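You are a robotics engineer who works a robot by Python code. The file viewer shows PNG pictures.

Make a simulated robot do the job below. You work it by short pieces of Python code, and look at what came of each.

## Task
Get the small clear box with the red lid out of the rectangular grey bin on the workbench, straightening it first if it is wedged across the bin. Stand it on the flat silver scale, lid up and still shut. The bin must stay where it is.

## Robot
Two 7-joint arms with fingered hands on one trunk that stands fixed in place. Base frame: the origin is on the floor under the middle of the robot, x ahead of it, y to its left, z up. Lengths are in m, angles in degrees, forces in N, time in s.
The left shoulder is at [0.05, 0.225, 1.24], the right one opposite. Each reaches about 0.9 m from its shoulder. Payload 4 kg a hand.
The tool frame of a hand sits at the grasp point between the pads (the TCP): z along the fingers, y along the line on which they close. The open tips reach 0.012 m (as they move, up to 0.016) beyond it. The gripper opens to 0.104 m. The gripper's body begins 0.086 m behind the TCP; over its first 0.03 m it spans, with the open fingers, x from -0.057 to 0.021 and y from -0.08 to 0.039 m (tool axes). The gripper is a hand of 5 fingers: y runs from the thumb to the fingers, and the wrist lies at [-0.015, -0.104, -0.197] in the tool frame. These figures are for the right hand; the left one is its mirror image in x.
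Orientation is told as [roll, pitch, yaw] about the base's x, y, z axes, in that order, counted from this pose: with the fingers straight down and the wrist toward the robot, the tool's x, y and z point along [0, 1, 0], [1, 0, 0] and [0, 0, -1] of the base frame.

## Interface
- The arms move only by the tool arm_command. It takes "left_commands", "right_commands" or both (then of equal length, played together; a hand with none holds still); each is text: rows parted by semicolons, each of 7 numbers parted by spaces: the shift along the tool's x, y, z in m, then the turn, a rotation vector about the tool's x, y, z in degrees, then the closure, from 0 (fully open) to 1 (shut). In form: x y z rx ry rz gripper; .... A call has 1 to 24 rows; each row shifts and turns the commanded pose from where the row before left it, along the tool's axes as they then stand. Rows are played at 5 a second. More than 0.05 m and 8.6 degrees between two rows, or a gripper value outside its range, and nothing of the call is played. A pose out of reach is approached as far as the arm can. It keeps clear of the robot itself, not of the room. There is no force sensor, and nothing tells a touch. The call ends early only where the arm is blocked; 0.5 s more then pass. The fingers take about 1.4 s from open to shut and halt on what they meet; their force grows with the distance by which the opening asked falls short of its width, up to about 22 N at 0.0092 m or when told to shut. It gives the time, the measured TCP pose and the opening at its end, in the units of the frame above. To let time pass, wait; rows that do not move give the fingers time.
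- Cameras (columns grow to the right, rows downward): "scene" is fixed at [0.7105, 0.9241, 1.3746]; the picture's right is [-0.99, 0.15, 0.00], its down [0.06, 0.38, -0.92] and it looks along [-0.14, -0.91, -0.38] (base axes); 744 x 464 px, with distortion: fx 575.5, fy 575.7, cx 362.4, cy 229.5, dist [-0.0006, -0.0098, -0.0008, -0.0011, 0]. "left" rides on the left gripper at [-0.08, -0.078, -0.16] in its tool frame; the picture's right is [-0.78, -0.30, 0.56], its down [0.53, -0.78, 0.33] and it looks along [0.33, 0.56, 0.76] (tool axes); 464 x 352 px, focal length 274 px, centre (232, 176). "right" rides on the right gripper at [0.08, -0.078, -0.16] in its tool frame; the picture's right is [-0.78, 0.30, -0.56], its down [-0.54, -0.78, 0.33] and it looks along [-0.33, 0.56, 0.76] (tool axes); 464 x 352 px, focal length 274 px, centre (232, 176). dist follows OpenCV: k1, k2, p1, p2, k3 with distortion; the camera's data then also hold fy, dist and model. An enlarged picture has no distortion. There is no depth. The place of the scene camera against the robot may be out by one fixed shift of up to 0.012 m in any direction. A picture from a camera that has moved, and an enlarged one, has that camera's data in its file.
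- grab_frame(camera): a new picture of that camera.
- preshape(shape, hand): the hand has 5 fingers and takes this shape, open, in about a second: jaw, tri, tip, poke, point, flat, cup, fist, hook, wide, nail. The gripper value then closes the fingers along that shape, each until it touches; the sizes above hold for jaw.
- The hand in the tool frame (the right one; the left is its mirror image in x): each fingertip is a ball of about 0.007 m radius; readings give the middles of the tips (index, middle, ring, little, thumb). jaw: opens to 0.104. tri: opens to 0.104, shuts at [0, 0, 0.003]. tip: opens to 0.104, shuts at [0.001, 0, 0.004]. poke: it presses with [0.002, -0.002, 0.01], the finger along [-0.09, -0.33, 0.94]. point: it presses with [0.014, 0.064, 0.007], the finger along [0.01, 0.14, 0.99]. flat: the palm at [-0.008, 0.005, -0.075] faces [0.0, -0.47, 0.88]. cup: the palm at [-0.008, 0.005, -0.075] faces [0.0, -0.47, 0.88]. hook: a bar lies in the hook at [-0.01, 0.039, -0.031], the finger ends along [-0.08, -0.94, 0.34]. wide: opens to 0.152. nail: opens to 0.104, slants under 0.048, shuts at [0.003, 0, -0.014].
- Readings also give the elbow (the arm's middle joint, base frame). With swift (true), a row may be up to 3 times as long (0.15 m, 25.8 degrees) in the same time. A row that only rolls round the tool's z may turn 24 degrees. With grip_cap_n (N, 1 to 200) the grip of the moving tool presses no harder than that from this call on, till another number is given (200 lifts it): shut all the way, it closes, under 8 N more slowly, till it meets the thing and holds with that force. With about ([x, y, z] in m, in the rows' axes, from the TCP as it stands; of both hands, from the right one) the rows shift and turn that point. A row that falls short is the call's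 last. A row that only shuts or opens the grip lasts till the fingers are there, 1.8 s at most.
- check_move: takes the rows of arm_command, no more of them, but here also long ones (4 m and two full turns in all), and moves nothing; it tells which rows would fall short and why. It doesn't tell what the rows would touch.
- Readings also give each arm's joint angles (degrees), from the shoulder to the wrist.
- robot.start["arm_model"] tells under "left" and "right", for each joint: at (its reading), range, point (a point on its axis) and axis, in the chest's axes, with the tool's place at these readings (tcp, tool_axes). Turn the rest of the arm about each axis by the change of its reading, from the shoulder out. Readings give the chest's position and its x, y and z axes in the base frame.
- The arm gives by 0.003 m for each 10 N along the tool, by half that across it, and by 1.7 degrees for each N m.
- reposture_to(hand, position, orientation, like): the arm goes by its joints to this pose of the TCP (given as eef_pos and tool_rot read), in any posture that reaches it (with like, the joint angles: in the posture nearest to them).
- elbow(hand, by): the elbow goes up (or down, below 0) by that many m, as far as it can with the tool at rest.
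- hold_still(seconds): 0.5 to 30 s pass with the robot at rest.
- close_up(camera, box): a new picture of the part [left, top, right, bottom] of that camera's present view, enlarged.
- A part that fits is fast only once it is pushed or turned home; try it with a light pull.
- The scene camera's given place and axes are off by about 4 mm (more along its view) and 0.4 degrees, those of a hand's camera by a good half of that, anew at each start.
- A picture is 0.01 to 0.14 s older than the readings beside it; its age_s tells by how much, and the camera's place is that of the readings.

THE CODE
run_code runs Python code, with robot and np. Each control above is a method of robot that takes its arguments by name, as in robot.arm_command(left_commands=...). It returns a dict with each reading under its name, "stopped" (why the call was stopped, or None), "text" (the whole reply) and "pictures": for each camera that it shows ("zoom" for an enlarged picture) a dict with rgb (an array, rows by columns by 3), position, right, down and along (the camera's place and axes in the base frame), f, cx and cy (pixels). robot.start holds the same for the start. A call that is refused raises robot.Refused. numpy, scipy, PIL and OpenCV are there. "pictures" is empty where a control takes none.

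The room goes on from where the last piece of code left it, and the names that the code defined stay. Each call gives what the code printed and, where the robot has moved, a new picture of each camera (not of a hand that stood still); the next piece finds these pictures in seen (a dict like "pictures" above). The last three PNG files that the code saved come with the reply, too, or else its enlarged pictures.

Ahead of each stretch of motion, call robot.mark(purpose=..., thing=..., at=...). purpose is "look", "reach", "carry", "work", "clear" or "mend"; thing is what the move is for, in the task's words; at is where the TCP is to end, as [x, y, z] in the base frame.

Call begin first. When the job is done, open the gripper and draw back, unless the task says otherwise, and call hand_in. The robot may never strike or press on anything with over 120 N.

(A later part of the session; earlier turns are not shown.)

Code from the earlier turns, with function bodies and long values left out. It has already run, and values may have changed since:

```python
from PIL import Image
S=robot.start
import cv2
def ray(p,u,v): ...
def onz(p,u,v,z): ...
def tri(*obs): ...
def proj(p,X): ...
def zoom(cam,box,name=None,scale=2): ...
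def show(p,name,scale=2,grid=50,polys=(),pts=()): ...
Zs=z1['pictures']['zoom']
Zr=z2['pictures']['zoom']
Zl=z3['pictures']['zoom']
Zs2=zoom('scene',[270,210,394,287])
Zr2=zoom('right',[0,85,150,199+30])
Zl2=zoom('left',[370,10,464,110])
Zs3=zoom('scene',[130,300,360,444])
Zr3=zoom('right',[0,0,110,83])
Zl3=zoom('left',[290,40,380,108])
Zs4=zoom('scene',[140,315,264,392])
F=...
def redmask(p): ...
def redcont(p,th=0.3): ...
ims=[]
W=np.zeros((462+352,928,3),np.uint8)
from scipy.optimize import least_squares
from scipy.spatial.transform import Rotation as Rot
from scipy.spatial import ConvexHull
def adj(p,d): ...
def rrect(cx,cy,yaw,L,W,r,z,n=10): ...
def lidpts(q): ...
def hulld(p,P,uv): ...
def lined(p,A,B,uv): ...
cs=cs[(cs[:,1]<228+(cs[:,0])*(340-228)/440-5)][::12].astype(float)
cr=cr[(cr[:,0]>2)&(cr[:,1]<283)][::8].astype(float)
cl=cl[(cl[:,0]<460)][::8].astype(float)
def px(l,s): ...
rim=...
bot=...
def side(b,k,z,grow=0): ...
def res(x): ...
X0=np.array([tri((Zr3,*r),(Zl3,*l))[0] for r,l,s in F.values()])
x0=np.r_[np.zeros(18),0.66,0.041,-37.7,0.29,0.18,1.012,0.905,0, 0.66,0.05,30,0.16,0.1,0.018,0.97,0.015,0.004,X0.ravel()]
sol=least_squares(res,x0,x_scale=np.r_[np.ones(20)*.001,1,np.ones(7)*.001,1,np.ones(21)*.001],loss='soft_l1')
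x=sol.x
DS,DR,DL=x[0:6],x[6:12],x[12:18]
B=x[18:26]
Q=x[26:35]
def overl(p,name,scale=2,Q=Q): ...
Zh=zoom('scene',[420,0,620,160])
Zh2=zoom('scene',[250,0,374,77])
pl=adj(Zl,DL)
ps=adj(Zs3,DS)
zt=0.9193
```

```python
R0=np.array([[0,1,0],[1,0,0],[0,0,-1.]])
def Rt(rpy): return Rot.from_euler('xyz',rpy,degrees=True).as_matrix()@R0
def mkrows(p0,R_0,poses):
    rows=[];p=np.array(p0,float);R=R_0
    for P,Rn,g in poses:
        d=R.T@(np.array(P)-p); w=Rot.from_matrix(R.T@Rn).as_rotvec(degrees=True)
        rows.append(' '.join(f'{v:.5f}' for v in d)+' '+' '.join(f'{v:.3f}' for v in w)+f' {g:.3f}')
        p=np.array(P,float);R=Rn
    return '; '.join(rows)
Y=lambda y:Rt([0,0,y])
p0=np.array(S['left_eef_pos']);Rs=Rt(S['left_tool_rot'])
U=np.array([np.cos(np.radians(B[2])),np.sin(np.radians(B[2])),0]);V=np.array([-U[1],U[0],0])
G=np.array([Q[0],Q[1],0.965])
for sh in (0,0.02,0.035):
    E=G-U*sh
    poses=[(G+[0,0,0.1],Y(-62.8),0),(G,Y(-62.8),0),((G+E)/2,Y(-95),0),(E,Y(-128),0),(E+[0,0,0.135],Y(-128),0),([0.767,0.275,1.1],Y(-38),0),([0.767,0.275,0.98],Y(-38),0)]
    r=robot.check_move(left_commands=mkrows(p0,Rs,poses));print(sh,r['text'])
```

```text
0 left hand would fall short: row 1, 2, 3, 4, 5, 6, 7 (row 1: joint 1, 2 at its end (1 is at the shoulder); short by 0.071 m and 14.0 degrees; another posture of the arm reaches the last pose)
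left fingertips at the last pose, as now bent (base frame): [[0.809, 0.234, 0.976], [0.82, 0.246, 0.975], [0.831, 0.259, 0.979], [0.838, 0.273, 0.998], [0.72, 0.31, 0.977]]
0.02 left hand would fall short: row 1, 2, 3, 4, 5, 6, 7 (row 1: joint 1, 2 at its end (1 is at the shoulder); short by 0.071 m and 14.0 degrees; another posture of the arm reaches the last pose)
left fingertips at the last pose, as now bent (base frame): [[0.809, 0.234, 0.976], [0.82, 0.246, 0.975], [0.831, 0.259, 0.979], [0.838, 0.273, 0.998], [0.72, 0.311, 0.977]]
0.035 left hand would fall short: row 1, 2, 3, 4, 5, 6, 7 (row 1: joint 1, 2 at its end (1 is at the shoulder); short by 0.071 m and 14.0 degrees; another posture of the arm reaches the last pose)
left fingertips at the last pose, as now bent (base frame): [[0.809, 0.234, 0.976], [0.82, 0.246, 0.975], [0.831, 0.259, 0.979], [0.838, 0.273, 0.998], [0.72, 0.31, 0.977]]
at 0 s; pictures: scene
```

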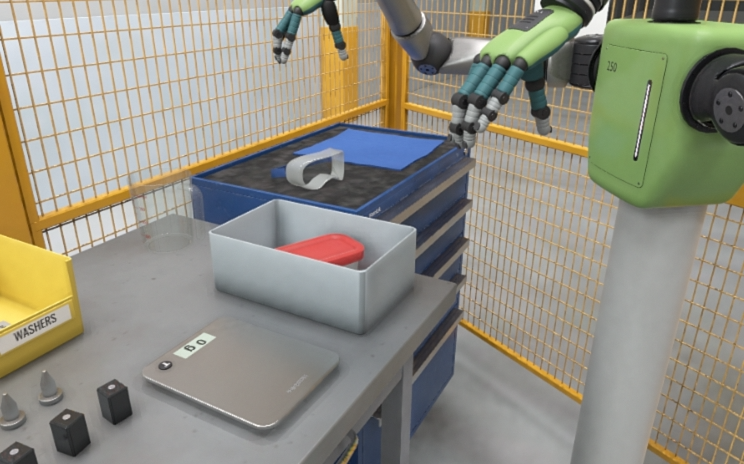

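```python
AM=S['arm_model'];CH=np.array(S['chest position'])
def fk(q,h='left',full=False):
    m=AM[h];R=np.eye(3);t=np.zeros(3);pts=[]
    for i in range(7):
        a=np.array(m['axis'][i]);a=a/np.linalg.norm(a);p=np.array(m['point'][i])
        pts.append(R@p+t+CH)
        Ri=Rot.from_rotvec(a*np.radians(q[i]-m['at'][i])).as_matrix()
        t=R@(p-Ri@p)+t;R=R@Ri
    P=R@np.array(m['tcp'])+t+CH;RR=R@np.array(m['tool_axes']).T
    return (P,RR,pts) if full else (P,RR)
def ik(P,R,q0,h='left',w=0.0003):
    lo,hi=np.array(AM[h]['range']).T
    def f(q):
        p,r=fk(q,h);return np.r_[(p-P)*100,Rot.from_matrix(r@R.T).as_rotvec()*20,(q-q0)*w]
    s=least_squares(f,np.clip(q0,lo+1,hi-1),bounds=(lo,hi));return s.x,np.linalg.norm(s.fun[:6])
rng=np.random.default_rng(0);lo,hi=np.array(AM['left']['range']).T
for name,P,R in(('pre',G+[0,0,0.1],Y(-62.8)),('turned',G-U*0.03,Y(-128)),('place',np.array([0.767,0.275,0.98]),Y(-38))):
    out=[]
    for i in range(40):
        q,e=ik(P,R,rng.uniform(lo,hi))
        if e<0.02: out.append(q)
    out.sort(key=lambda q:q[2]);print(name)
    for q in out: print(np.round(q).astype(int),fk(q,full=True)[2][3])
```

```text
pre
[ 120   10 -147   68   -3   36  123] [0.3601 0.2762 1.3977]
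[ 120   10 -147   68   -3   36  123] [0.3601 0.2762 1.3977]
[ 107   22 -117   68  -48   44  148] [0.3714 0.3365 1.3283]
[ 90  25 -86  68 102 -59 -22] [0.3771 0.3533 1.2406]
[ 86  24 -79  68 -84  63 158] [0.3775 0.3507 1.221 ]
[ 82  23 -72  68  91 -66 -22] [0.3775 0.3467 1.2036]
[ 65  11 -34  68  60 -88 -27] [0.3713 0.2793 1.109 ]
[ 65  11 -34  68  60 -88 -27] [0.3712 0.2781 1.1081]
[  59   -4   -9   68   35 -100  -39] [0.3603 0.1958 1.0782]
[  59  -15    8   68 -164  105  130] [0.3515 0.1358 1.0834]
[  59  -15    8   68 -164  105  130] [0.3515 0.1358 1.0834]
turned
[  87    2 -109   20  -38   94   68] [0.4004 0.2152 1.2131]
[ 84   2 -96  20 -52  96  70] [0.3995 0.2173 1.2036]
[ 84   2 -94  20 -54  96  70] [0.3994 0.2174 1.2023]
[  82    2  -83   21  116  -97 -109] [0.3985 0.2176 1.1946]
[ 82   2 -80  20 -67  98  71] [0.3982 0.2169 1.1927]
[ 80   2 -72  20 -75  99  72] [0.3973 0.2154 1.1868]
[  77    0  -49   21   82 -104 -108] [0.3945 0.2076 1.1727]
[  76   -1  -46   20 -101  104   72] [0.3942 0.206  1.1715]
[  76   -1  -46   20 -101  104   72] [0.3942 0.2058 1.1713]
[  75   -2  -38   20 -109  106   72] [0.3932 0.2018 1.1678]
[  73   -6  -12   21   44 -110 -111] [0.3899 0.1848 1.16  ]
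[  73   -8    0   21   31 -111 -113] [0.3886 0.1759 1.1595]
[  73   -9    5   21   26 -112 -114] [0.3882 0.1727 1.1597]
[ 76 -15  45  20 164 112  58] [0.3863 0.1479 1.1728]
[ 76 -15  45  20 164 112  58] [0.3863 0.1479 1.1728]
[ 76 -15  45  20 164 112  58] [0.3863 0.1479 1.1728]
[ 82 -18  85  20 123 108  52] [0.3877 0.1369 1.1978]
[ 87 -17 111  20  98 104  51] [0.3901 0.1393 1.215 ]
[ 87 -17 114  20  96 103  51] [0.3904 0.1401 1.2168]
[ 91 -14 141  20  70  99  51] [0.3936 0.1509 1.2314]
[ 92 -13 147  20  64  97  52] [0.3944 0.1543 1.2339]
place
[  88   28 -103   36  -56   50  139] [0.368  0.3738 1.2275]
[  88   28 -102   36  -57   50  139] [0.3677 0.3741 1.2258]
[ 87  29 -99  37 120 -51 -40] [0.3671 0.3749 1.2218]
[ 86  29 -94  37 115 -52 -39] [0.3663 0.3756 1.2148]
[ 84  29 -89  37 110 -54 -38] [0.3656 0.3758 1.2076]
[ 80  28 -75  37 -82  58 143] [0.3643 0.3732 1.1888]
[  70   22  -36   37 -115   69  141] [0.3652 0.3456 1.1429]
[ 69  21 -32  37  61 -70 -40] [0.3656 0.341  1.1388]
[ 69  21 -32  37  60 -70 -40] [0.3657 0.3402 1.1382]
[ 67  15 -12  37  43 -75 -44] [0.3697 0.3132 1.1245]
[ 66  14  -8  37  39 -76 -45] [0.3707 0.3074 1.1229]
[ 66  13  -4  37  35 -77 -46] [0.3718 0.3011 1.1217]
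[  67    7   14   37 -161   80  128] [0.3774 0.273  1.1223]
[  67    6   17   37 -164   80  127] [0.3784 0.2688 1.1232]
[ 73  -2  50  37 -15 -80 -64] [0.3896 0.2248 1.1497]
[ 81  -6  80  37 137  75 107] [0.3976 0.2053 1.1917]
[ 89  -6 104  37 -64 -69 -78] [0.4009 0.2066 1.228 ]
[ 90  -6 109  37 112  68 102] [0.4012 0.2087 1.2344]
[ 93  -4 118  37 103  65 101] [0.4013 0.2148 1.2486]
[ 99   2 147  36  74  55 101] [0.3986 0.2453 1.2814]
[ 99   2 147  36  74  55 101] [0.3986 0.2453 1.2814]
[ 99   2 147  36  74  55 101] [0.3986 0.2453 1.2814]
at 0 s; pictures: none, as the robot has not moved
```

```python
PRE=np.array([Q[0],Q[1],1.09])
q0=np.array(S['left_joint angles'])
qt,e=ik(PRE,Y(-62.8),np.array([90,25,-86,68,102,-59,-22.]));print(qt,e)
for s in np.linspace(0,1,11):
    P,R,pts=fk(q0+(qt-q0)*s,full=True);print(round(s,1),P,R[:,2],pts[3],pts[5])
```

```text
[ 92.0296  24.5614 -85.3103  67.969  102.7903 -61.0628 -22.1076] 1.0249651387939842e-06
0.0 [0.4587 0.3032 1.2308] [-0.0014 -0.0009 -1.    ] [0.1063 0.5143 1.4301] [0.3537 0.2951 1.4282]
0.1 [0.4649 0.3721 1.2311] [ 0.0226 -0.1242 -0.992 ] [0.0722 0.545  1.3814] [0.356  0.3814 1.4263]
0.2 [0.4708 0.4198 1.209 ] [ 0.0364 -0.2553 -0.9662] [0.0574 0.5652 1.3235] [0.3593 0.4541 1.3999]
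0.3 [0.4846 0.4393 1.1717] [ 0.0309 -0.3778 -0.9254] [0.0638 0.5742 1.2639] [0.3735 0.5029 1.3551]
0.4 [0.5096 0.4273 1.1299] [ 0.0003 -0.4749 -0.8801] [0.0907 0.5716 1.2104] [0.404  0.5212 1.3033]
0.5 [0.543  0.386  1.0938] [-0.0535 -0.531  -0.8457] [0.1345 0.5576 1.1698] [0.4493 0.5067 1.2572]
0.6 [0.5785 0.3219 1.0702] [-0.1179 -0.5344 -0.837 ] [0.1894 0.5329 1.1474] [0.5025 0.4622 1.2269]
0.7 [0.6094 0.2447 1.0604] [-0.17   -0.4784 -0.8615] [0.2483 0.4984 1.1459] [0.5539 0.3941 1.2173]
0.8 [0.6324 0.1657 1.062 ] [-0.1822 -0.3636 -0.9136] [0.3036 0.4557 1.1653] [0.5947 0.3117 1.2273]
0.9 [0.6488 0.0954 1.072 ] [-0.1295 -0.1985 -0.9715] [0.3485 0.4063 1.2029] [0.6201 0.2244 1.2524]
1.0 [0.6638 0.0409 1.09  ] [ 0. -0. -1.] [0.3773 0.352  1.2538] [0.6294 0.1407 1.2872]
at 0 s; pictures: none, as the robot has not moved
```

```python
PRE=np.array([Q[0],Q[1],1.115])
qt,e=ik(PRE,Y(-62.8),qt)
robot.mark(purpose='reach',thing='small clear box with the red lid',at=[round(float(v),4) for v in G])
r=robot.preshape(shape='wide',hand='left');print(r['text'])
r=robot.reposture_to(hand='left',position=[float(v) for v in PRE],orientation=[0,0,-62.8],like=[float(v) for v in qt]);print(r['text'])
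```

```text
t: 0.9
left_eef_pos: [0.4578, 0.3038, 1.2313]
left_tool_rot: [0.0, -0.1, 12.8]
left_opening: 0.1488
left_shape: wide
left_fingertips: [[-0.0061, 0.0806, -0.0135], [0.011, 0.0817, -0.0126], [0.0277, 0.0783, -0.0131], [0.0454, 0.0736, -0.0342], [0.0012, -0.0828, -0.014]]
left_joint angles: [-11.4, 122.4, 32.9, 122.4, 93.9, -68.9, 64.0]
left_elbow: [0.1039, 0.5181, 1.4297]
right_eef_pos: [0.6399, -0.1839, 1.2638]
right_tool_rot: [0.0, 0.0, 12.6]
right_opening: 0.1035
right_shape: jaw
right_fingertips: [[0.006, 0.0577, 0.0033], [-0.0101, 0.0591, 0.0036], [-0.0284, 0.0596, 0.0], [-0.043, 0.0567, -0.0189], [0.0008, -0.0593, 0.0021]]
right_joint angles: [88.3, 30.7, -46.6, 82.2, 60.5, -99.4, 25.6]
right_elbow: [0.3597, -0.391, 1.2406]
chest position: [0.001, -0.0004, 1.2406]
chest axes: [[1.0, 0.0, 0.0], [0.0, 1.0, 0.0], [0.0, 0.0, 1.0]]
t: 5.1
left_eef_pos: [0.6642, 0.0412, 1.1153]
left_tool_rot: [0.2, 0.1, -62.6]
left_opening: 0.1521
left_shape: wide
left_fingertips: [[-0.0053, 0.0826, -0.0151], [0.0108, 0.0827, -0.0129], [0.0284, 0.0845, -0.0172], [0.0465, 0.0783, -0.0373], [-0.0003, -0.0842, -0.0151]]
left_joint angles: [91.3, 23.6, -79.3, 66.8, 99.3, -66.1, -21.2]
left_elbow: [0.3765, 0.346, 1.2516]
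right_eef_pos: [0.6398, -0.1838, 1.2639]
right_tool_rot: [0.0, 0.0, 12.6]
right_opening: 0.1035
right_shape: jaw
right_fingertips: [[0.006, 0.0577, 0.0033], [-0.0101, 0.0591, 0.0036], [-0.0284, 0.0596, 0.0], [-0.043, 0.0567, -0.0189], [0.0008, -0.0593, 0.0021]]
right_joint angles: [88.3, 30.6, -46.6, 82.2, 60.5, -99.4, 25.6]
right_elbow: [0.3597, -0.391, 1.2406]
chest position: [0.0009, -0.0004, 1.2406]
chest axes: [[1.0, 0.0, 0.0001], [0.0, 1.0, 0.0], [-0.0001, 0.0, 1.0]]
at 5 s; pictures: scene, left
```

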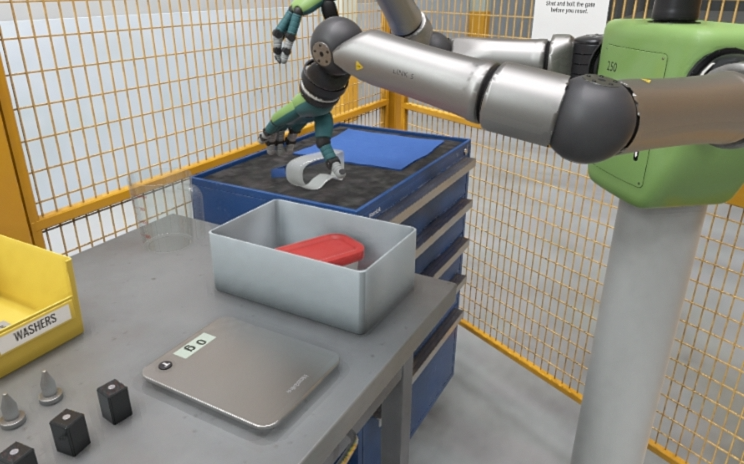

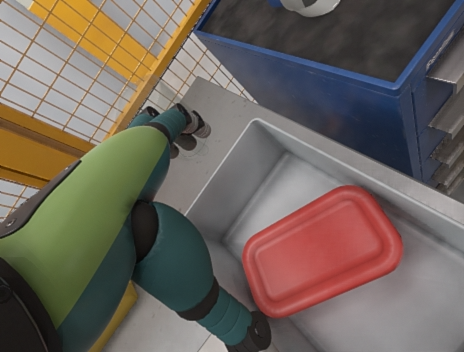

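```python
last=r
Zl5=zoom('left',[220,160,440,340])
c5=redcont(Zl5);
m=~((c5[:,0]<130)&(c5[:,1]>275));c5=c5[m][::10].astype(float)
def res2(x):
    return np.r_[res(x),hulld(adj(Zl5,x[12:18]),lidpts(x[26:35]),c5)/Zl5['f']/0.001]
print('before',np.round(hulld(adj(Zl5,DL),lidpts(Q),c5)[::4],1))
sol2=least_squares(res2,x,x_scale=np.r_[np.ones(20)*.001,1,np.ones(7)*.001,1,np.ones(21)*.001],loss='soft_l1')
x2=sol2.x;print(sol2.cost);print(x2[:18].reshape(3,6));print('bin',x2[18:26]);print('lid',x2[26:35]);print(x2[35:].reshape(-1,3))
B=x2[18:26];Q=x2[26:35];DS,DR,DL=x2[0:6],x2[6:12],x2[12:18]
overl(adj(Zl5,DL),'a.png',2,Q);show(Zl5,'b.png',2)
```

```text
before [-2.1 -4.4 -4.2 -4.  -3.9 -2.7  1.   1.3  7.2  6.9  7.3  7.6  7.9  8.4
  9.5  8.6  5.4  6.2  0.3]
43.08012327617821
[[ 0.0033 -0.0155  0.005   0.0035  0.0005  0.0013]
 [-0.0006  0.002   0.0001 -0.0005  0.0004  0.0017]
 [ 0.0004 -0.0011 -0.0004  0.0037 -0.002   0.0031]]
bin [  0.6613   0.0419 -37.9544   0.29     0.1817   1.0157   0.911    0.001 ]
lid [ 0.6609  0.0425 27.2878  0.1668  0.095   0.0296  0.9796  0.0166  0.0037]
[[0.8653 0.2304 0.928 ]
 [0.8296 0.184  0.9278]
 [0.8106 0.198  0.9277]
 [0.8467 0.2445 0.9276]
 [0.8678 0.2587 0.9306]]
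at 5 s; pictures: a.png, b.png
```

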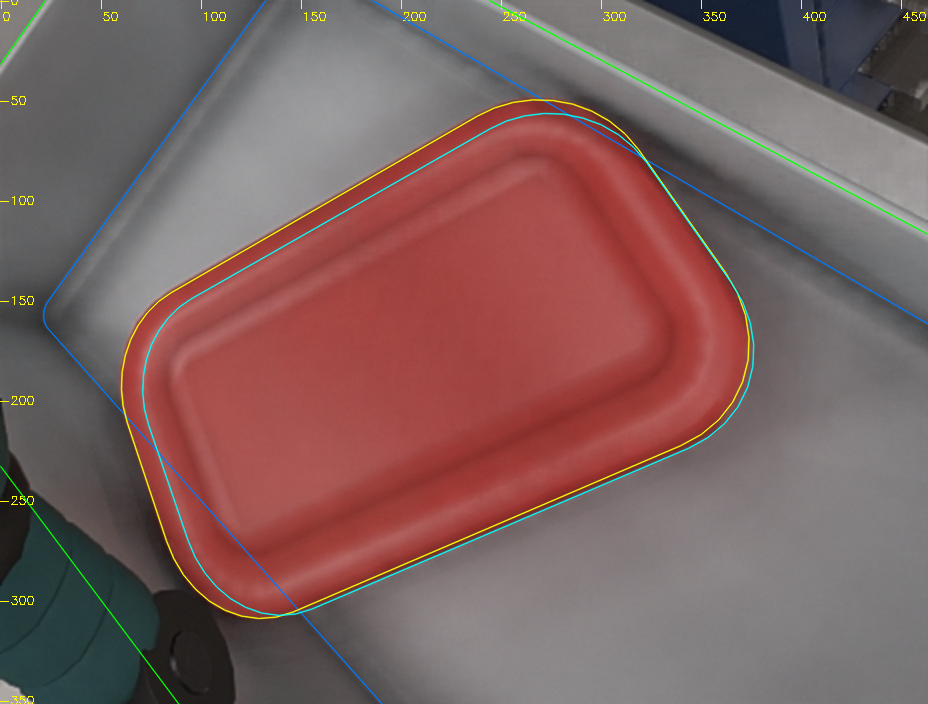

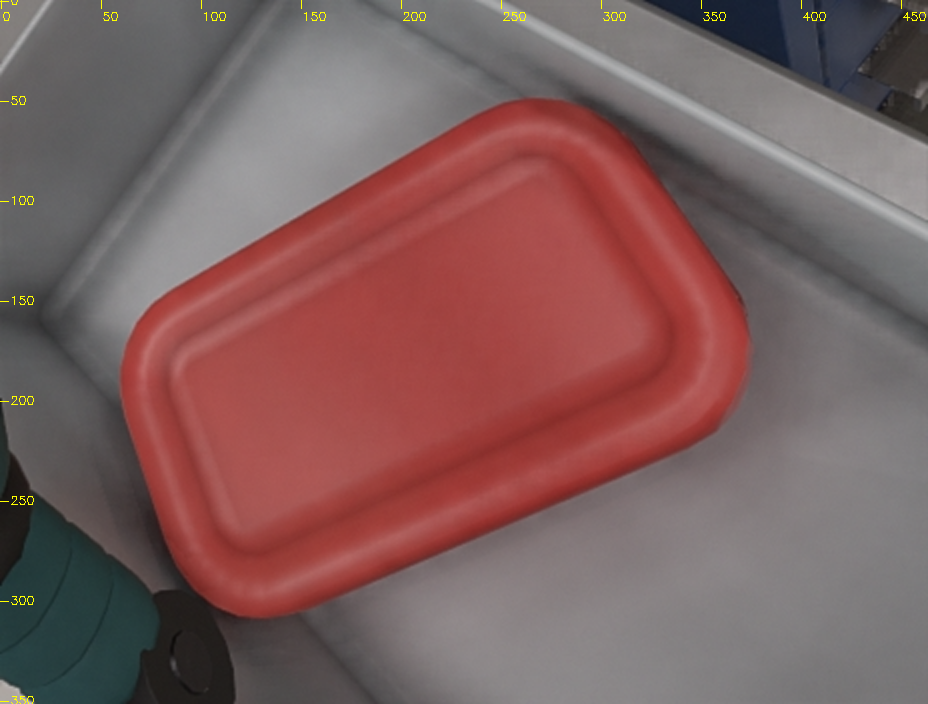

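```python
Zl6=zoom('left',[170,80,464,303]); Zh3=zoom('scene',[245,110,369,187])
show(Zl6,'a.png',2)
Pl=np.array(last['left_eef_pos']);Rl=Rt(last['left_tool_rot'])
tips=Pl+np.array(last['left_fingertips'])@Rl.T
show(Zh3,'b.png',1.5,pts=[(tips,(255,0,0))])
print(proj(Zh3,tips)*1.5, proj(adj(Zh3,x[:6]),tips)*1.5, proj(adj(Zh3,x2[:6]),tips)*1.5)
mm=redmask(Zl5);print(np.round(mm[180,365:390],2));print(np.round(mm[255:285,225],2));print(np.round(mm[85:115,160],2))
```

```text
[[335.2114 336.0353]
 [259.0979 360.1346]
 [167.8805 349.4574]
 [ 86.0902 261.8346]
 [808.0115 546.719 ]] [[380.9796 338.7052]
 [304.8542 363.0359]
 [213.6609 352.4875]
 [132.3459 264.955 ]
 [860.07   553.6685]] [[361.9005 364.2195]
 [284.9875 388.9232]
 [192.8453 378.485 ]
 [110.5504 290.7198]
 [844.5393 585.8224]]
[0.86 0.89 0.93 0.94 0.96 0.96 0.91 0.78 0.61 0.47 0.35 0.22 0.13 0.11
 0.1  0.1  0.1  0.09 0.08 0.09 0.09 0.09 0.08 0.08 0.08]
[0.68 0.68 0.69 0.71 0.73 0.74 0.78 0.83 0.87 0.9  0.94 0.99 1.01 1.03
 1.06 1.04 1.01 0.91 0.74 0.41 0.18 0.12 0.1  0.09 0.08 0.08 0.08 0.07
 0.08 0.08]
[0.   0.01 0.01 0.01 0.01 0.02 0.01 0.01 0.01 0.   0.01 0.01 0.   0.01
 0.02 0.08 0.23 0.6  0.9  0.98 1.01 1.01 1.01 0.99 0.97 0.94 0.92 0.88
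 0.82 0.77]
at 5 s; pictures: a.png, b.png
```

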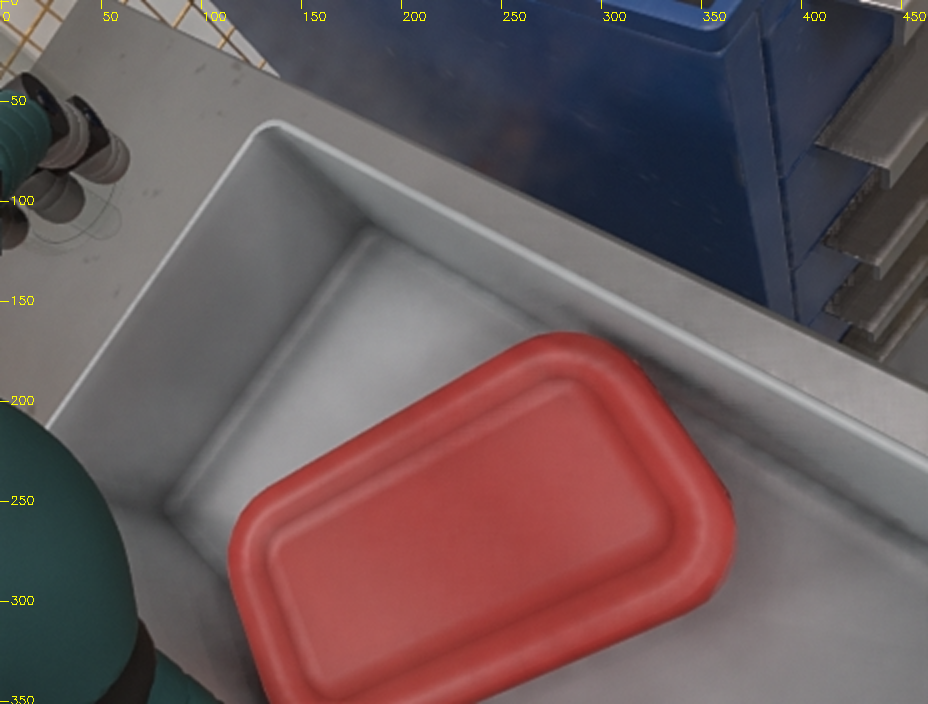

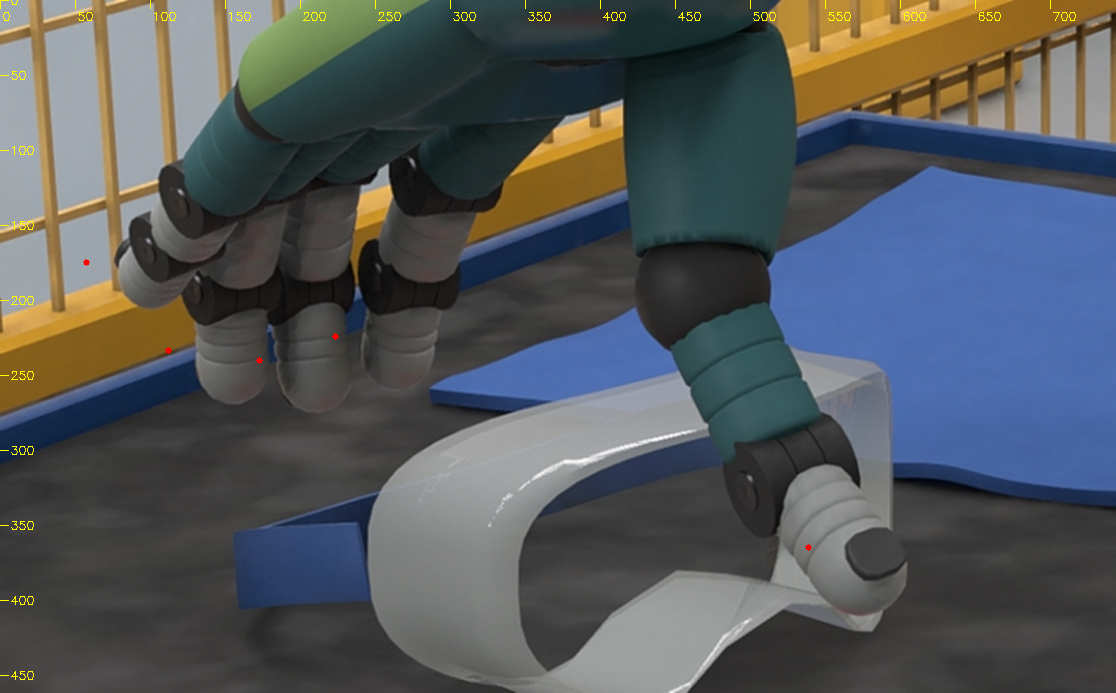

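```python
def tipsw(r,h): return np.array(r[h+'_eef_pos'])+np.array(r[h+'_fingertips'])@Rt(r[h+'_tool_rot']).T
tipobs=[(Zh3,tips,px([(397,355),(313,375),(232,369),(152,274),(858,568)],1.5)),
        (Zh2,tipsw(S,'right')[[0,4]],px([(303,541),(841,510)],1.5)),
        (Zh,tipsw(S,'left')[[2,3,4]],px([(336,612),(386,545),(657,555)],1.5))]
def adjc(p,d):
    M=np.c_[p['right'],p['down'],p['along']]
    return adj(p,np.r_[M@d[:3],M@d[3:6]])
cs=redcont(Zs2,.45);cs=cs[(cs[:,1]<228+(cs[:,0])*(340-228)/440-6)][::12].astype(float)
cr=redcont(Zr2,.35);cr=cr[(cr[:,0]>2)&(cr[:,1]<283)][::10].astype(float)
cl=redcont(Zl2,.5);cl=cl[(cl[:,0]<460)][::10].astype(float)
c5=redcont(Zl5,.52);c5=c5[~((c5[:,0]<125)&(c5[:,1]>280))][::14].astype(float)
rim2=rim+[('m',Zl6,'+u',px([(50,426),(150,280),(250,138)],2)),('m',Zl6,'-v',px([(300,134),(600,291),(920,461)],2))]
def cams(x):
    return {'s':lambda p:adj(p,x[0:6]),'r':lambda p:adjc(p,x[6:12]),'l':lambda p:adjc(p,x[12:18]),'m':lambda p:adjc(p,x[12:18]+x[50:56])}
def res3(x,det=False):
    C=cams(x);b=x[18:26];q=x[26:35];X=x[35:50].reshape(-1,3)
    R={'prior':np.r_[x[0:3]/0.008,x[3:6]/0.005,x[6:9]/0.002,x[9:12]/0.0035,x[12:15]/0.002,x[15:18]/0.0035,x[50:53]/0.0007,x[53:56]/0.002,(q[8]-0.004)/0.002,b[7]/0.003]}
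    for i,(c,p,uv) in enumerate((('s',Zs2,cs),('r',Zr2,cr),('l',Zl2,cl),('m',Zl5,c5))):
        R['lid'+c]=(hulld(C[c](p),lidpts(q),uv)+0.5)/p['f']/0.002
    R['rim']=np.concatenate([lined(C[c](p),*side(b,k,b[5]),uv)/p['f']/0.001 for c,p,k,uv in rim2])
    R['bot']=np.concatenate([lined(C[c](p),*side(b,k,b[6],b[7]),uv)/p['f']/0.002 for c,p,k,uv in bot])
    R['F']=np.concatenate([(proj(C[c](p),Xi)[0]-uv)/p['f']/0.001 for Xi,(r,l,s) in zip(X,F.values()) for c,p,uv in(('r',Zr3,r),('l',Zl3,l),('s',Zs4,s))])
    R['tips']=np.concatenate([((proj(C['s'](p),T)-uv)/p['f']/0.0012).ravel() for p,T,uv in tipobs])
    return R if det else np.concatenate(list(R.values()))
x3=np.r_[x2,np.zeros(6)];x3[6:18]=0
s3=least_squares(res3,x3,x_scale=np.r_[np.ones(20)*.001,1,np.ones(7)*.001,1,np.ones(27)*.001],loss='soft_l1')
x3=s3.x;print(s3.cost);print(x3[:18].reshape(3,6),x3[50:]);print('bin',x3[18:26]);print('lid',x3[26:35]);print(x3[35:50].reshape(-1,3))
for k,v in res3(x3,True).items(): print(k,np.sqrt(np.mean(v**2)))
print(np.sqrt(np.diag(np.linalg.inv(s3.jac.T@s3.jac)))[26:35])
B=x3[18:26];Q=x3[26:35];C=cams(x3)
overl(C['m'](Zl6),'a.png',2,Q);overl(C['s'](Zs2),'b.png',1.5,Q)
```

```text
46.19767553602607
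[[ 0.0022  0.0054  0.0094  0.0048 -0.0026  0.0076]
 [ 0.0013  0.0004 -0.0008  0.0015  0.0025 -0.0011]
 [-0.0009  0.0015  0.0009  0.0007 -0.0054 -0.0027]] [0.0003 0.0001 0.0002 0.0008 0.0004 0.0011]
bin [  0.6652   0.0414 -37.8627   0.2955   0.1855   1.0095   0.9017   0.0005]
lid [ 0.665   0.0419 27.2777  0.1705  0.0973  0.0306  0.9724  0.0166  0.0036]
[[0.8743 0.2338 0.9192]
 [0.8377 0.1863 0.9191]
 [0.8183 0.2006 0.919 ]
 [0.8552 0.2482 0.9189]
 [0.8769 0.2627 0.9219]]
prior 0.6703750984088955
lids 0.13568463000242764
lidr 0.22110135969885694
lidl 2.7783901341425876
lidm 0.48602608017661875
rim 0.896401099952461
bot 1.3108402314213237
F 0.2344888648298629
tips 0.6126813181802903
[0.0008 0.0012 0.2036 0.0008 0.0005 0.0006 0.0012 0.001  0.0015]
at 5 s; pictures: a.png, b.png
```

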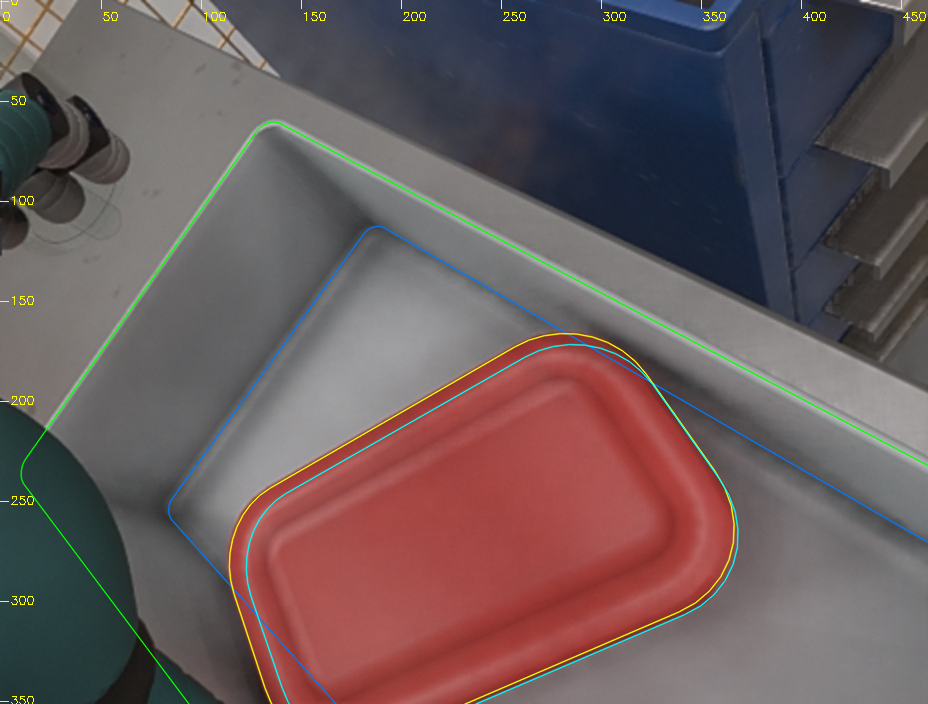

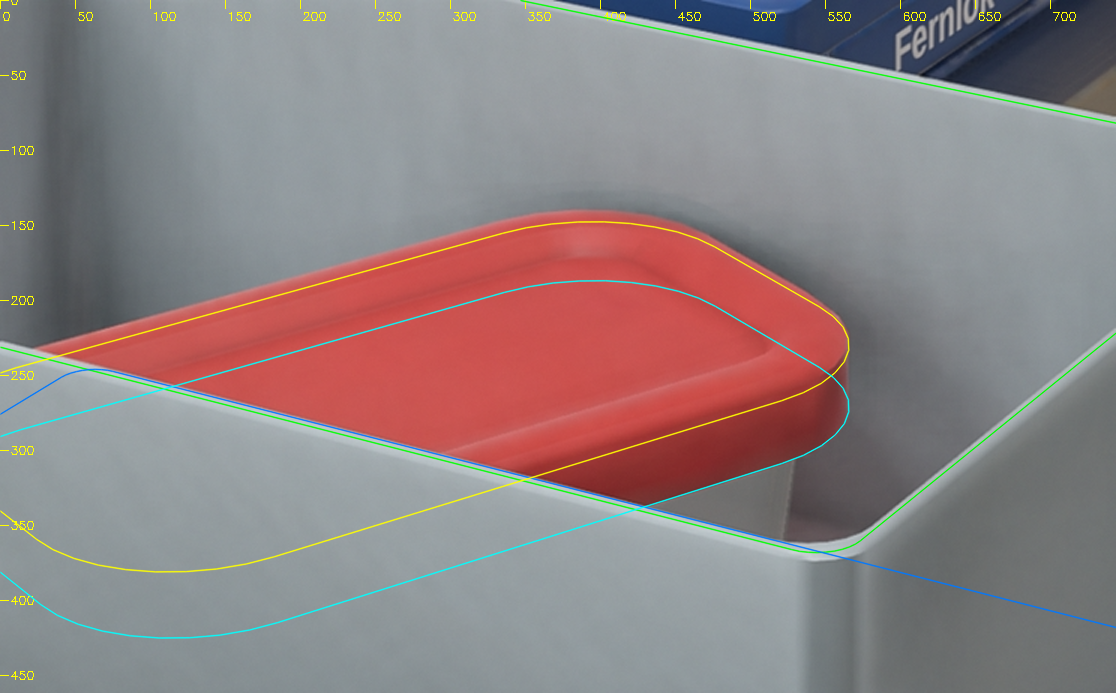

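```python
GY=Q[2]-90
cmdP=PRE.copy();cmdR=Y(-62.8)
def go(poses,**k):
    global cmdP,cmdR,last
    last=robot.arm_command(left_commands=mkrows(cmdP,cmdR,poses),**k)
    cmdP=np.array(poses[-1][0],float);cmdR=poses[-1][1]
    print(last['stopped'],{kk:last[kk] for kk in('t','left_eef_pos','left_tool_rot','left_opening','left_fingertips','left_joint angles')})
    return last
G=np.array([Q[0],Q[1],0.965])-0.004*Y(GY)[:,0]
print(G,GY)
robot.mark(purpose='reach',thing='small clear box with the red lid',at=[round(float(v),4) for v in G])
ss=[0.12,0.33,0.56,0.76,0.89,0.96,1.0]
poses=[(np.r_[PRE[:2]+(G-PRE)[:2]*min(1,2*s),PRE[2]+(G-PRE)[2]*s],Y(GY),0.17*min(1,s*1.5)) for s in ss]
r=go(poses)
```

```text
[0.6614 0.04   0.965 ] -62.72231235854211
None {'t': 7.0, 'left_eef_pos': [0.6612, 0.0397, 0.9643], 'left_tool_rot': [0.1, 0.1, -62.6], 'left_opening': 0.1256, 'left_fingertips': [[-0.0061, 0.0694, -0.0036], [0.0113, 0.0696, -0.0017], [0.0266, 0.0712, -0.007], [0.0431, 0.0672, -0.0264], [-0.0003, -0.0708, -0.0036]], 'left_joint angles': [78.7, 24.0, -83.5, 67.4, 94.4, -53.4, -24.8]}
at 7 s; pictures: scene, left
```

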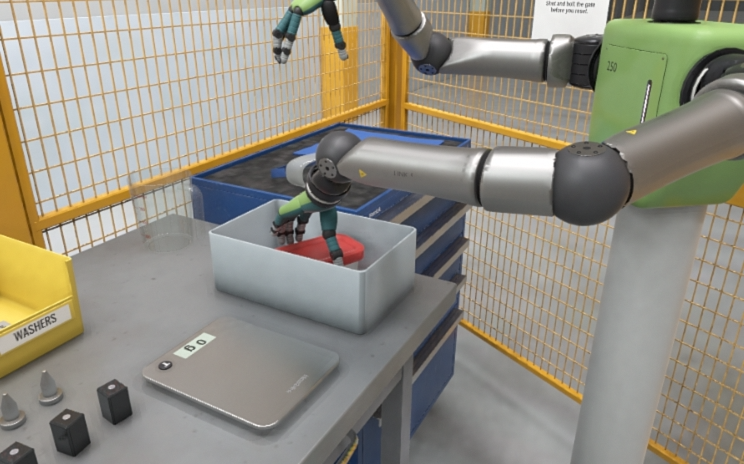

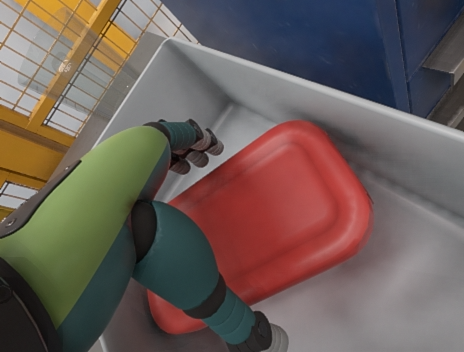

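```python
Zl7=zoom('left',[130,100,464,352]);Zs7=zoom('scene',[260,205,384,282])
tw=tipsw(last,'left');print(tw)
pp=C['l'](Zl7)
show(pp,'a.png',2,polys=[(rrect(*Q[:6],Q[6]-Q[8]),(255,255,0)),(rrect(*Q[:6],Q[6]-Q[7]),(0,255,255)),(rrect(*B[:5],0.008,B[5]),(0,255,0))],pts=[(tw,(255,0,255))])
show(C['s'](Zs7),'b.png',1.5,pts=[(tw,(255,0,255))])
```

```text
[[ 0.6877 -0.0247  0.9678]
 [ 0.7033 -0.0169  0.9659]
 [ 0.7176 -0.0113  0.9712]
 [ 0.7304 -0.0002  0.9907]
 [ 0.6283  0.1024  0.968 ]]
at 7 s; pictures: a.png, b.png
```

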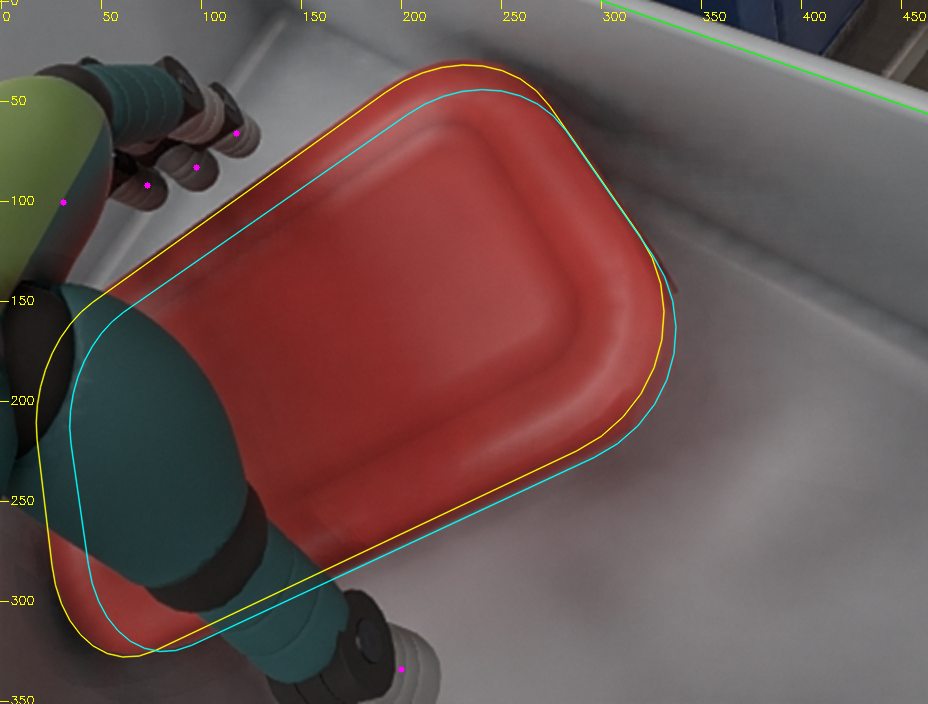

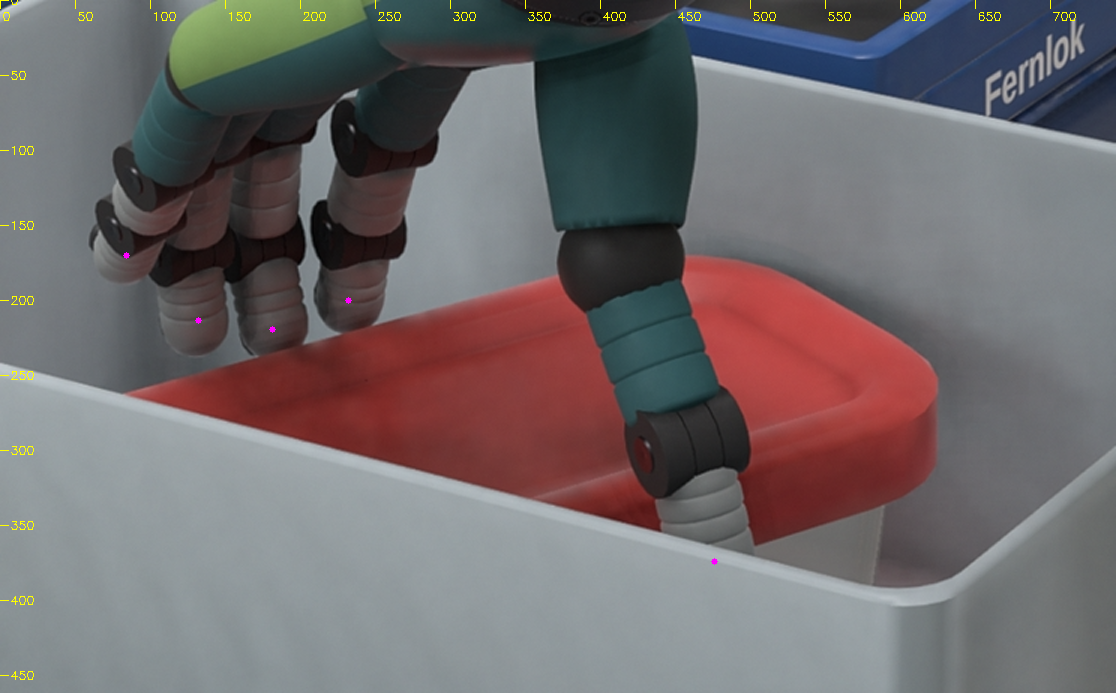

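```python
gg=0.46
r=go([(G,Y(GY),0.32),(G,Y(GY),gg),(G,Y(GY),gg)])
Zl8=zoom('left',[130,100,464,352]);Zs8=zoom('scene',[260,205,384,282])
tw=tipsw(last,'left');print(tw)
show(C['l'](Zl8),'a.png',2,polys=[(rrect(*Q[:6],Q[6]-Q[8]),(255,255,0)),(rrect(*Q[:6],Q[6]-Q[7]),(0,255,255)),(rrect(*B[:5],0.008,B[5]),(0,255,0))],pts=[(tw,(255,0,255))])
show(C['s'](Zs8),'b.png',1.5,pts=[(tw,(255,0,255))])
```

```text
None {'t': 8.7, 'left_eef_pos': [0.6601, 0.0383, 0.967], 'left_tool_rot': [0.2, 0.1, -62.6], 'left_opening': 0.0937, 'left_fingertips': [[-0.0058, 0.0536, 0.0026], [0.0109, 0.054, 0.0042], [0.0265, 0.054, 0.0014], [0.0426, 0.048, -0.014], [0.0005, -0.0546, 0.0034]], 'left_joint angles': [78.9, 24.0, -83.4, 67.4, 94.4, -53.6, -24.7]}
[[ 0.6796 -0.0119  0.9643]
 [ 0.6946 -0.0046  0.9627]
 [ 0.7085  0.0026  0.9656]
 [ 0.72    0.0152  0.9811]
 [ 0.6354  0.087   0.9637]]
at 9 s; pictures: scene, left, a.png, b.png
```

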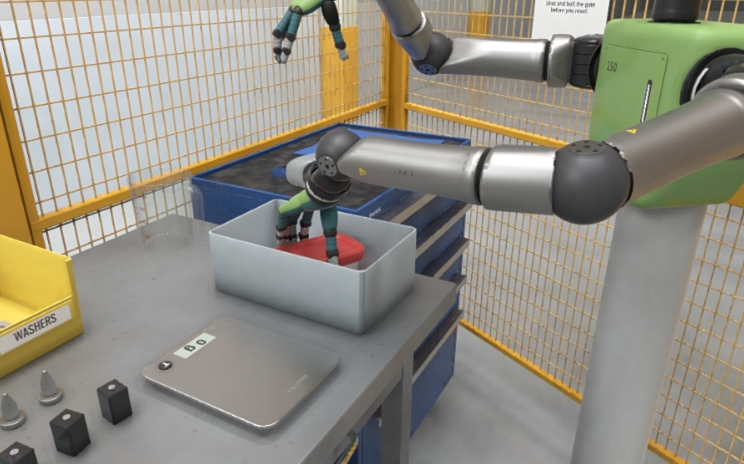

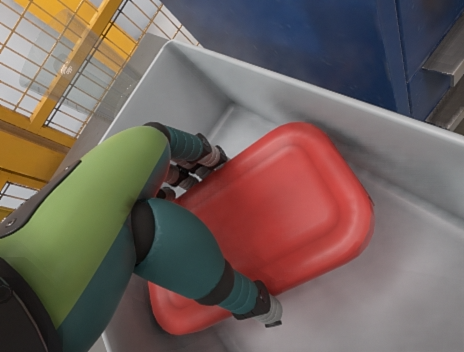

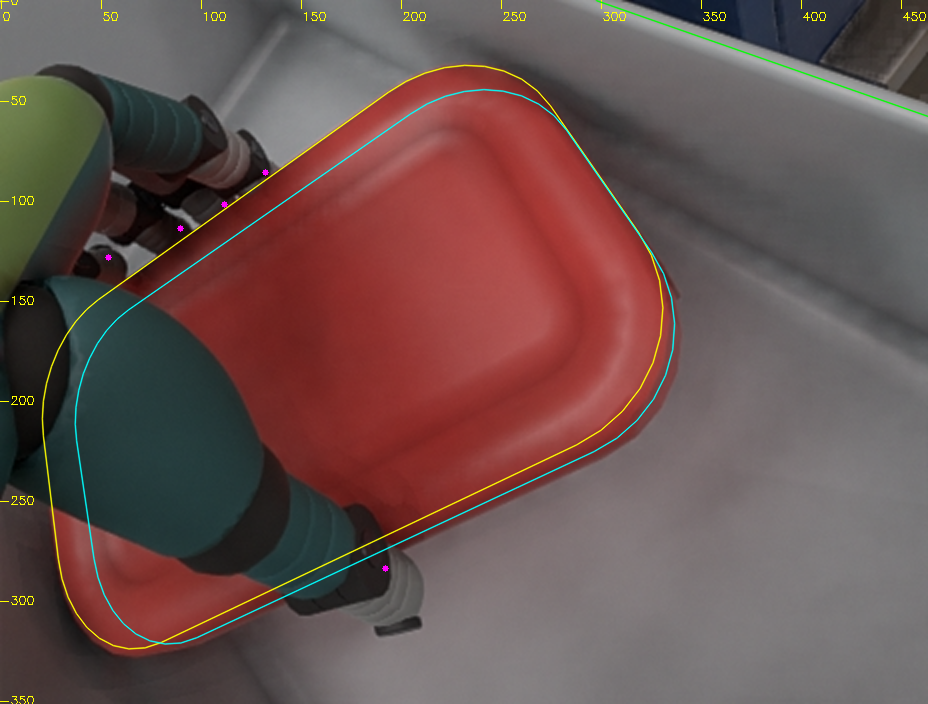

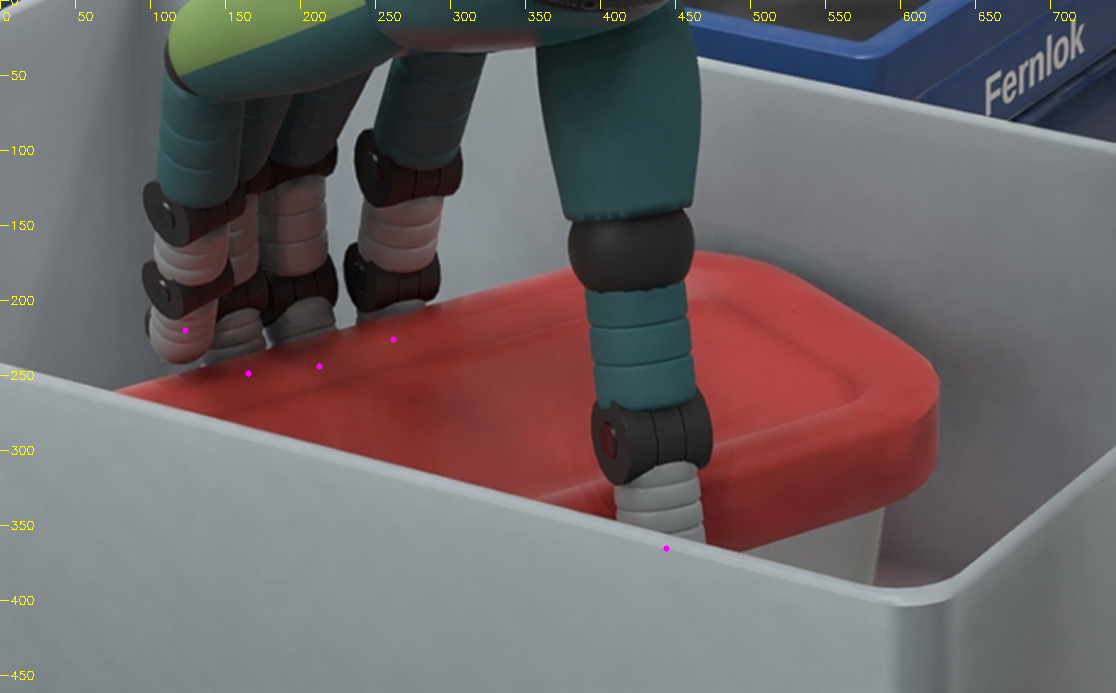

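```python
U=np.array([np.cos(np.radians(B[2])),np.sin(np.radians(B[2])),0]);V=np.array([-U[1],U[0],0])
EY=B[2]-90
c0=np.array([Q[0],Q[1],0.965]);c1=np.array([B[0],B[1],0.9695])-0.032*U
w=np.array([1.5,3,5,6.5,7,7,7,7,7,6,4.5,2.5,1]);ss=np.cumsum(w)/w.sum()
poses=[]
for i,s in enumerate(ss):
    y=GY+(EY-GY)*s;c=c0+(c1-c0)*s;c[2]=[0.967,0.9685][i] if i<2 else c1[2]
    poses.append((c-0.004*Y(y)[:,0],Y(y),gg))
E=poses[-1][0]
chk=robot.check_move(left_commands=mkrows(cmdP,cmdR,poses+[(E+[0,0,0.07],Y(EY),gg),(E+[0,0,0.135],Y(EY),gg)]));print(chk['text'])
if 'short' not in chk['text']:
    robot.mark(purpose='work',thing='small clear box with the red lid (straighten it in the bin)',at=[round(float(v),4) for v in E])
    r=go(poses)
```

```text
every row is in reach
left fingertips at the last pose, as now bent (base frame): [[0.599, 0.025, 1.1], [0.612, 0.014, 1.1], [0.625, 0.004, 1.103], [0.641, 0.001, 1.118], [0.67, 0.107, 1.101]]
None {'t': 11.6, 'left_eef_pos': [0.6372, 0.0626, 0.9696], 'left_tool_rot': [0.1, -0.1, -127.5], 'left_opening': 0.0935, 'left_fingertips': [[-0.0053, 0.0531, 0.003], [0.0109, 0.054, 0.0042], [0.0265, 0.054, 0.0014], [0.0416, 0.0473, -0.0141], [0.0005, -0.0546, 0.0034]], 'left_joint angles': [80.6, 4.6, -75.6, 25.7, 109.2, -98.1, -105.5]}
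at 12 s; pictures: scene, left
```

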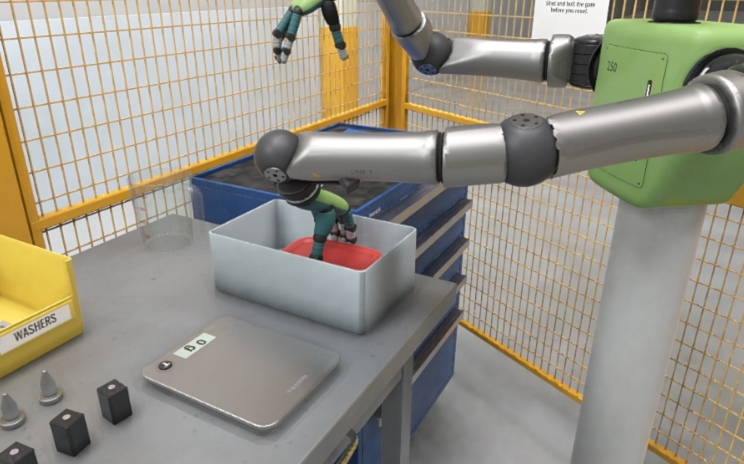

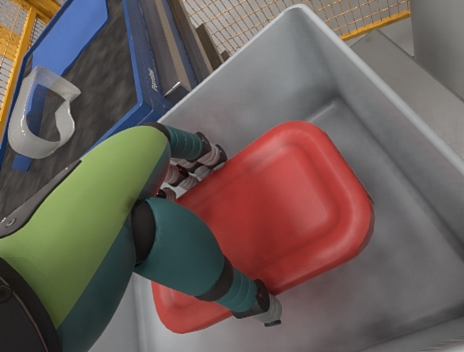

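```python
PL=np.array([0.769,0.277,0.982])
robot.mark(purpose='carry',thing='small clear box with the red lid',at=[float(v) for v in PL])
poses=[(E+[0,0,d],Y(EY),gg) for d in (0.005,0.016,0.034,0.058,0.084,0.108,0.126,0.136)]
r=go(poses)
Zs9=zoom('scene',[240,140,426,256]);show(Zs9,'a.png',1.5)
```

```text
None {'t': 13.7, 'left_eef_pos': [0.6365, 0.064, 1.1045], 'left_tool_rot': [0.1, -0.2, -128.0], 'left_opening': 0.0925, 'left_fingertips': [[-0.0045, 0.053, 0.0028], [0.0109, 0.054, 0.0042], [0.0285, 0.0538, 0.0007], [0.0416, 0.0473, -0.0141], [-0.0005, -0.0538, 0.0026]], 'left_joint angles': [91.7, 4.9, -73.4, 26.7, 112.8, -107.3, -98.4]}
at 14 s; pictures: scene, left, a.png
```

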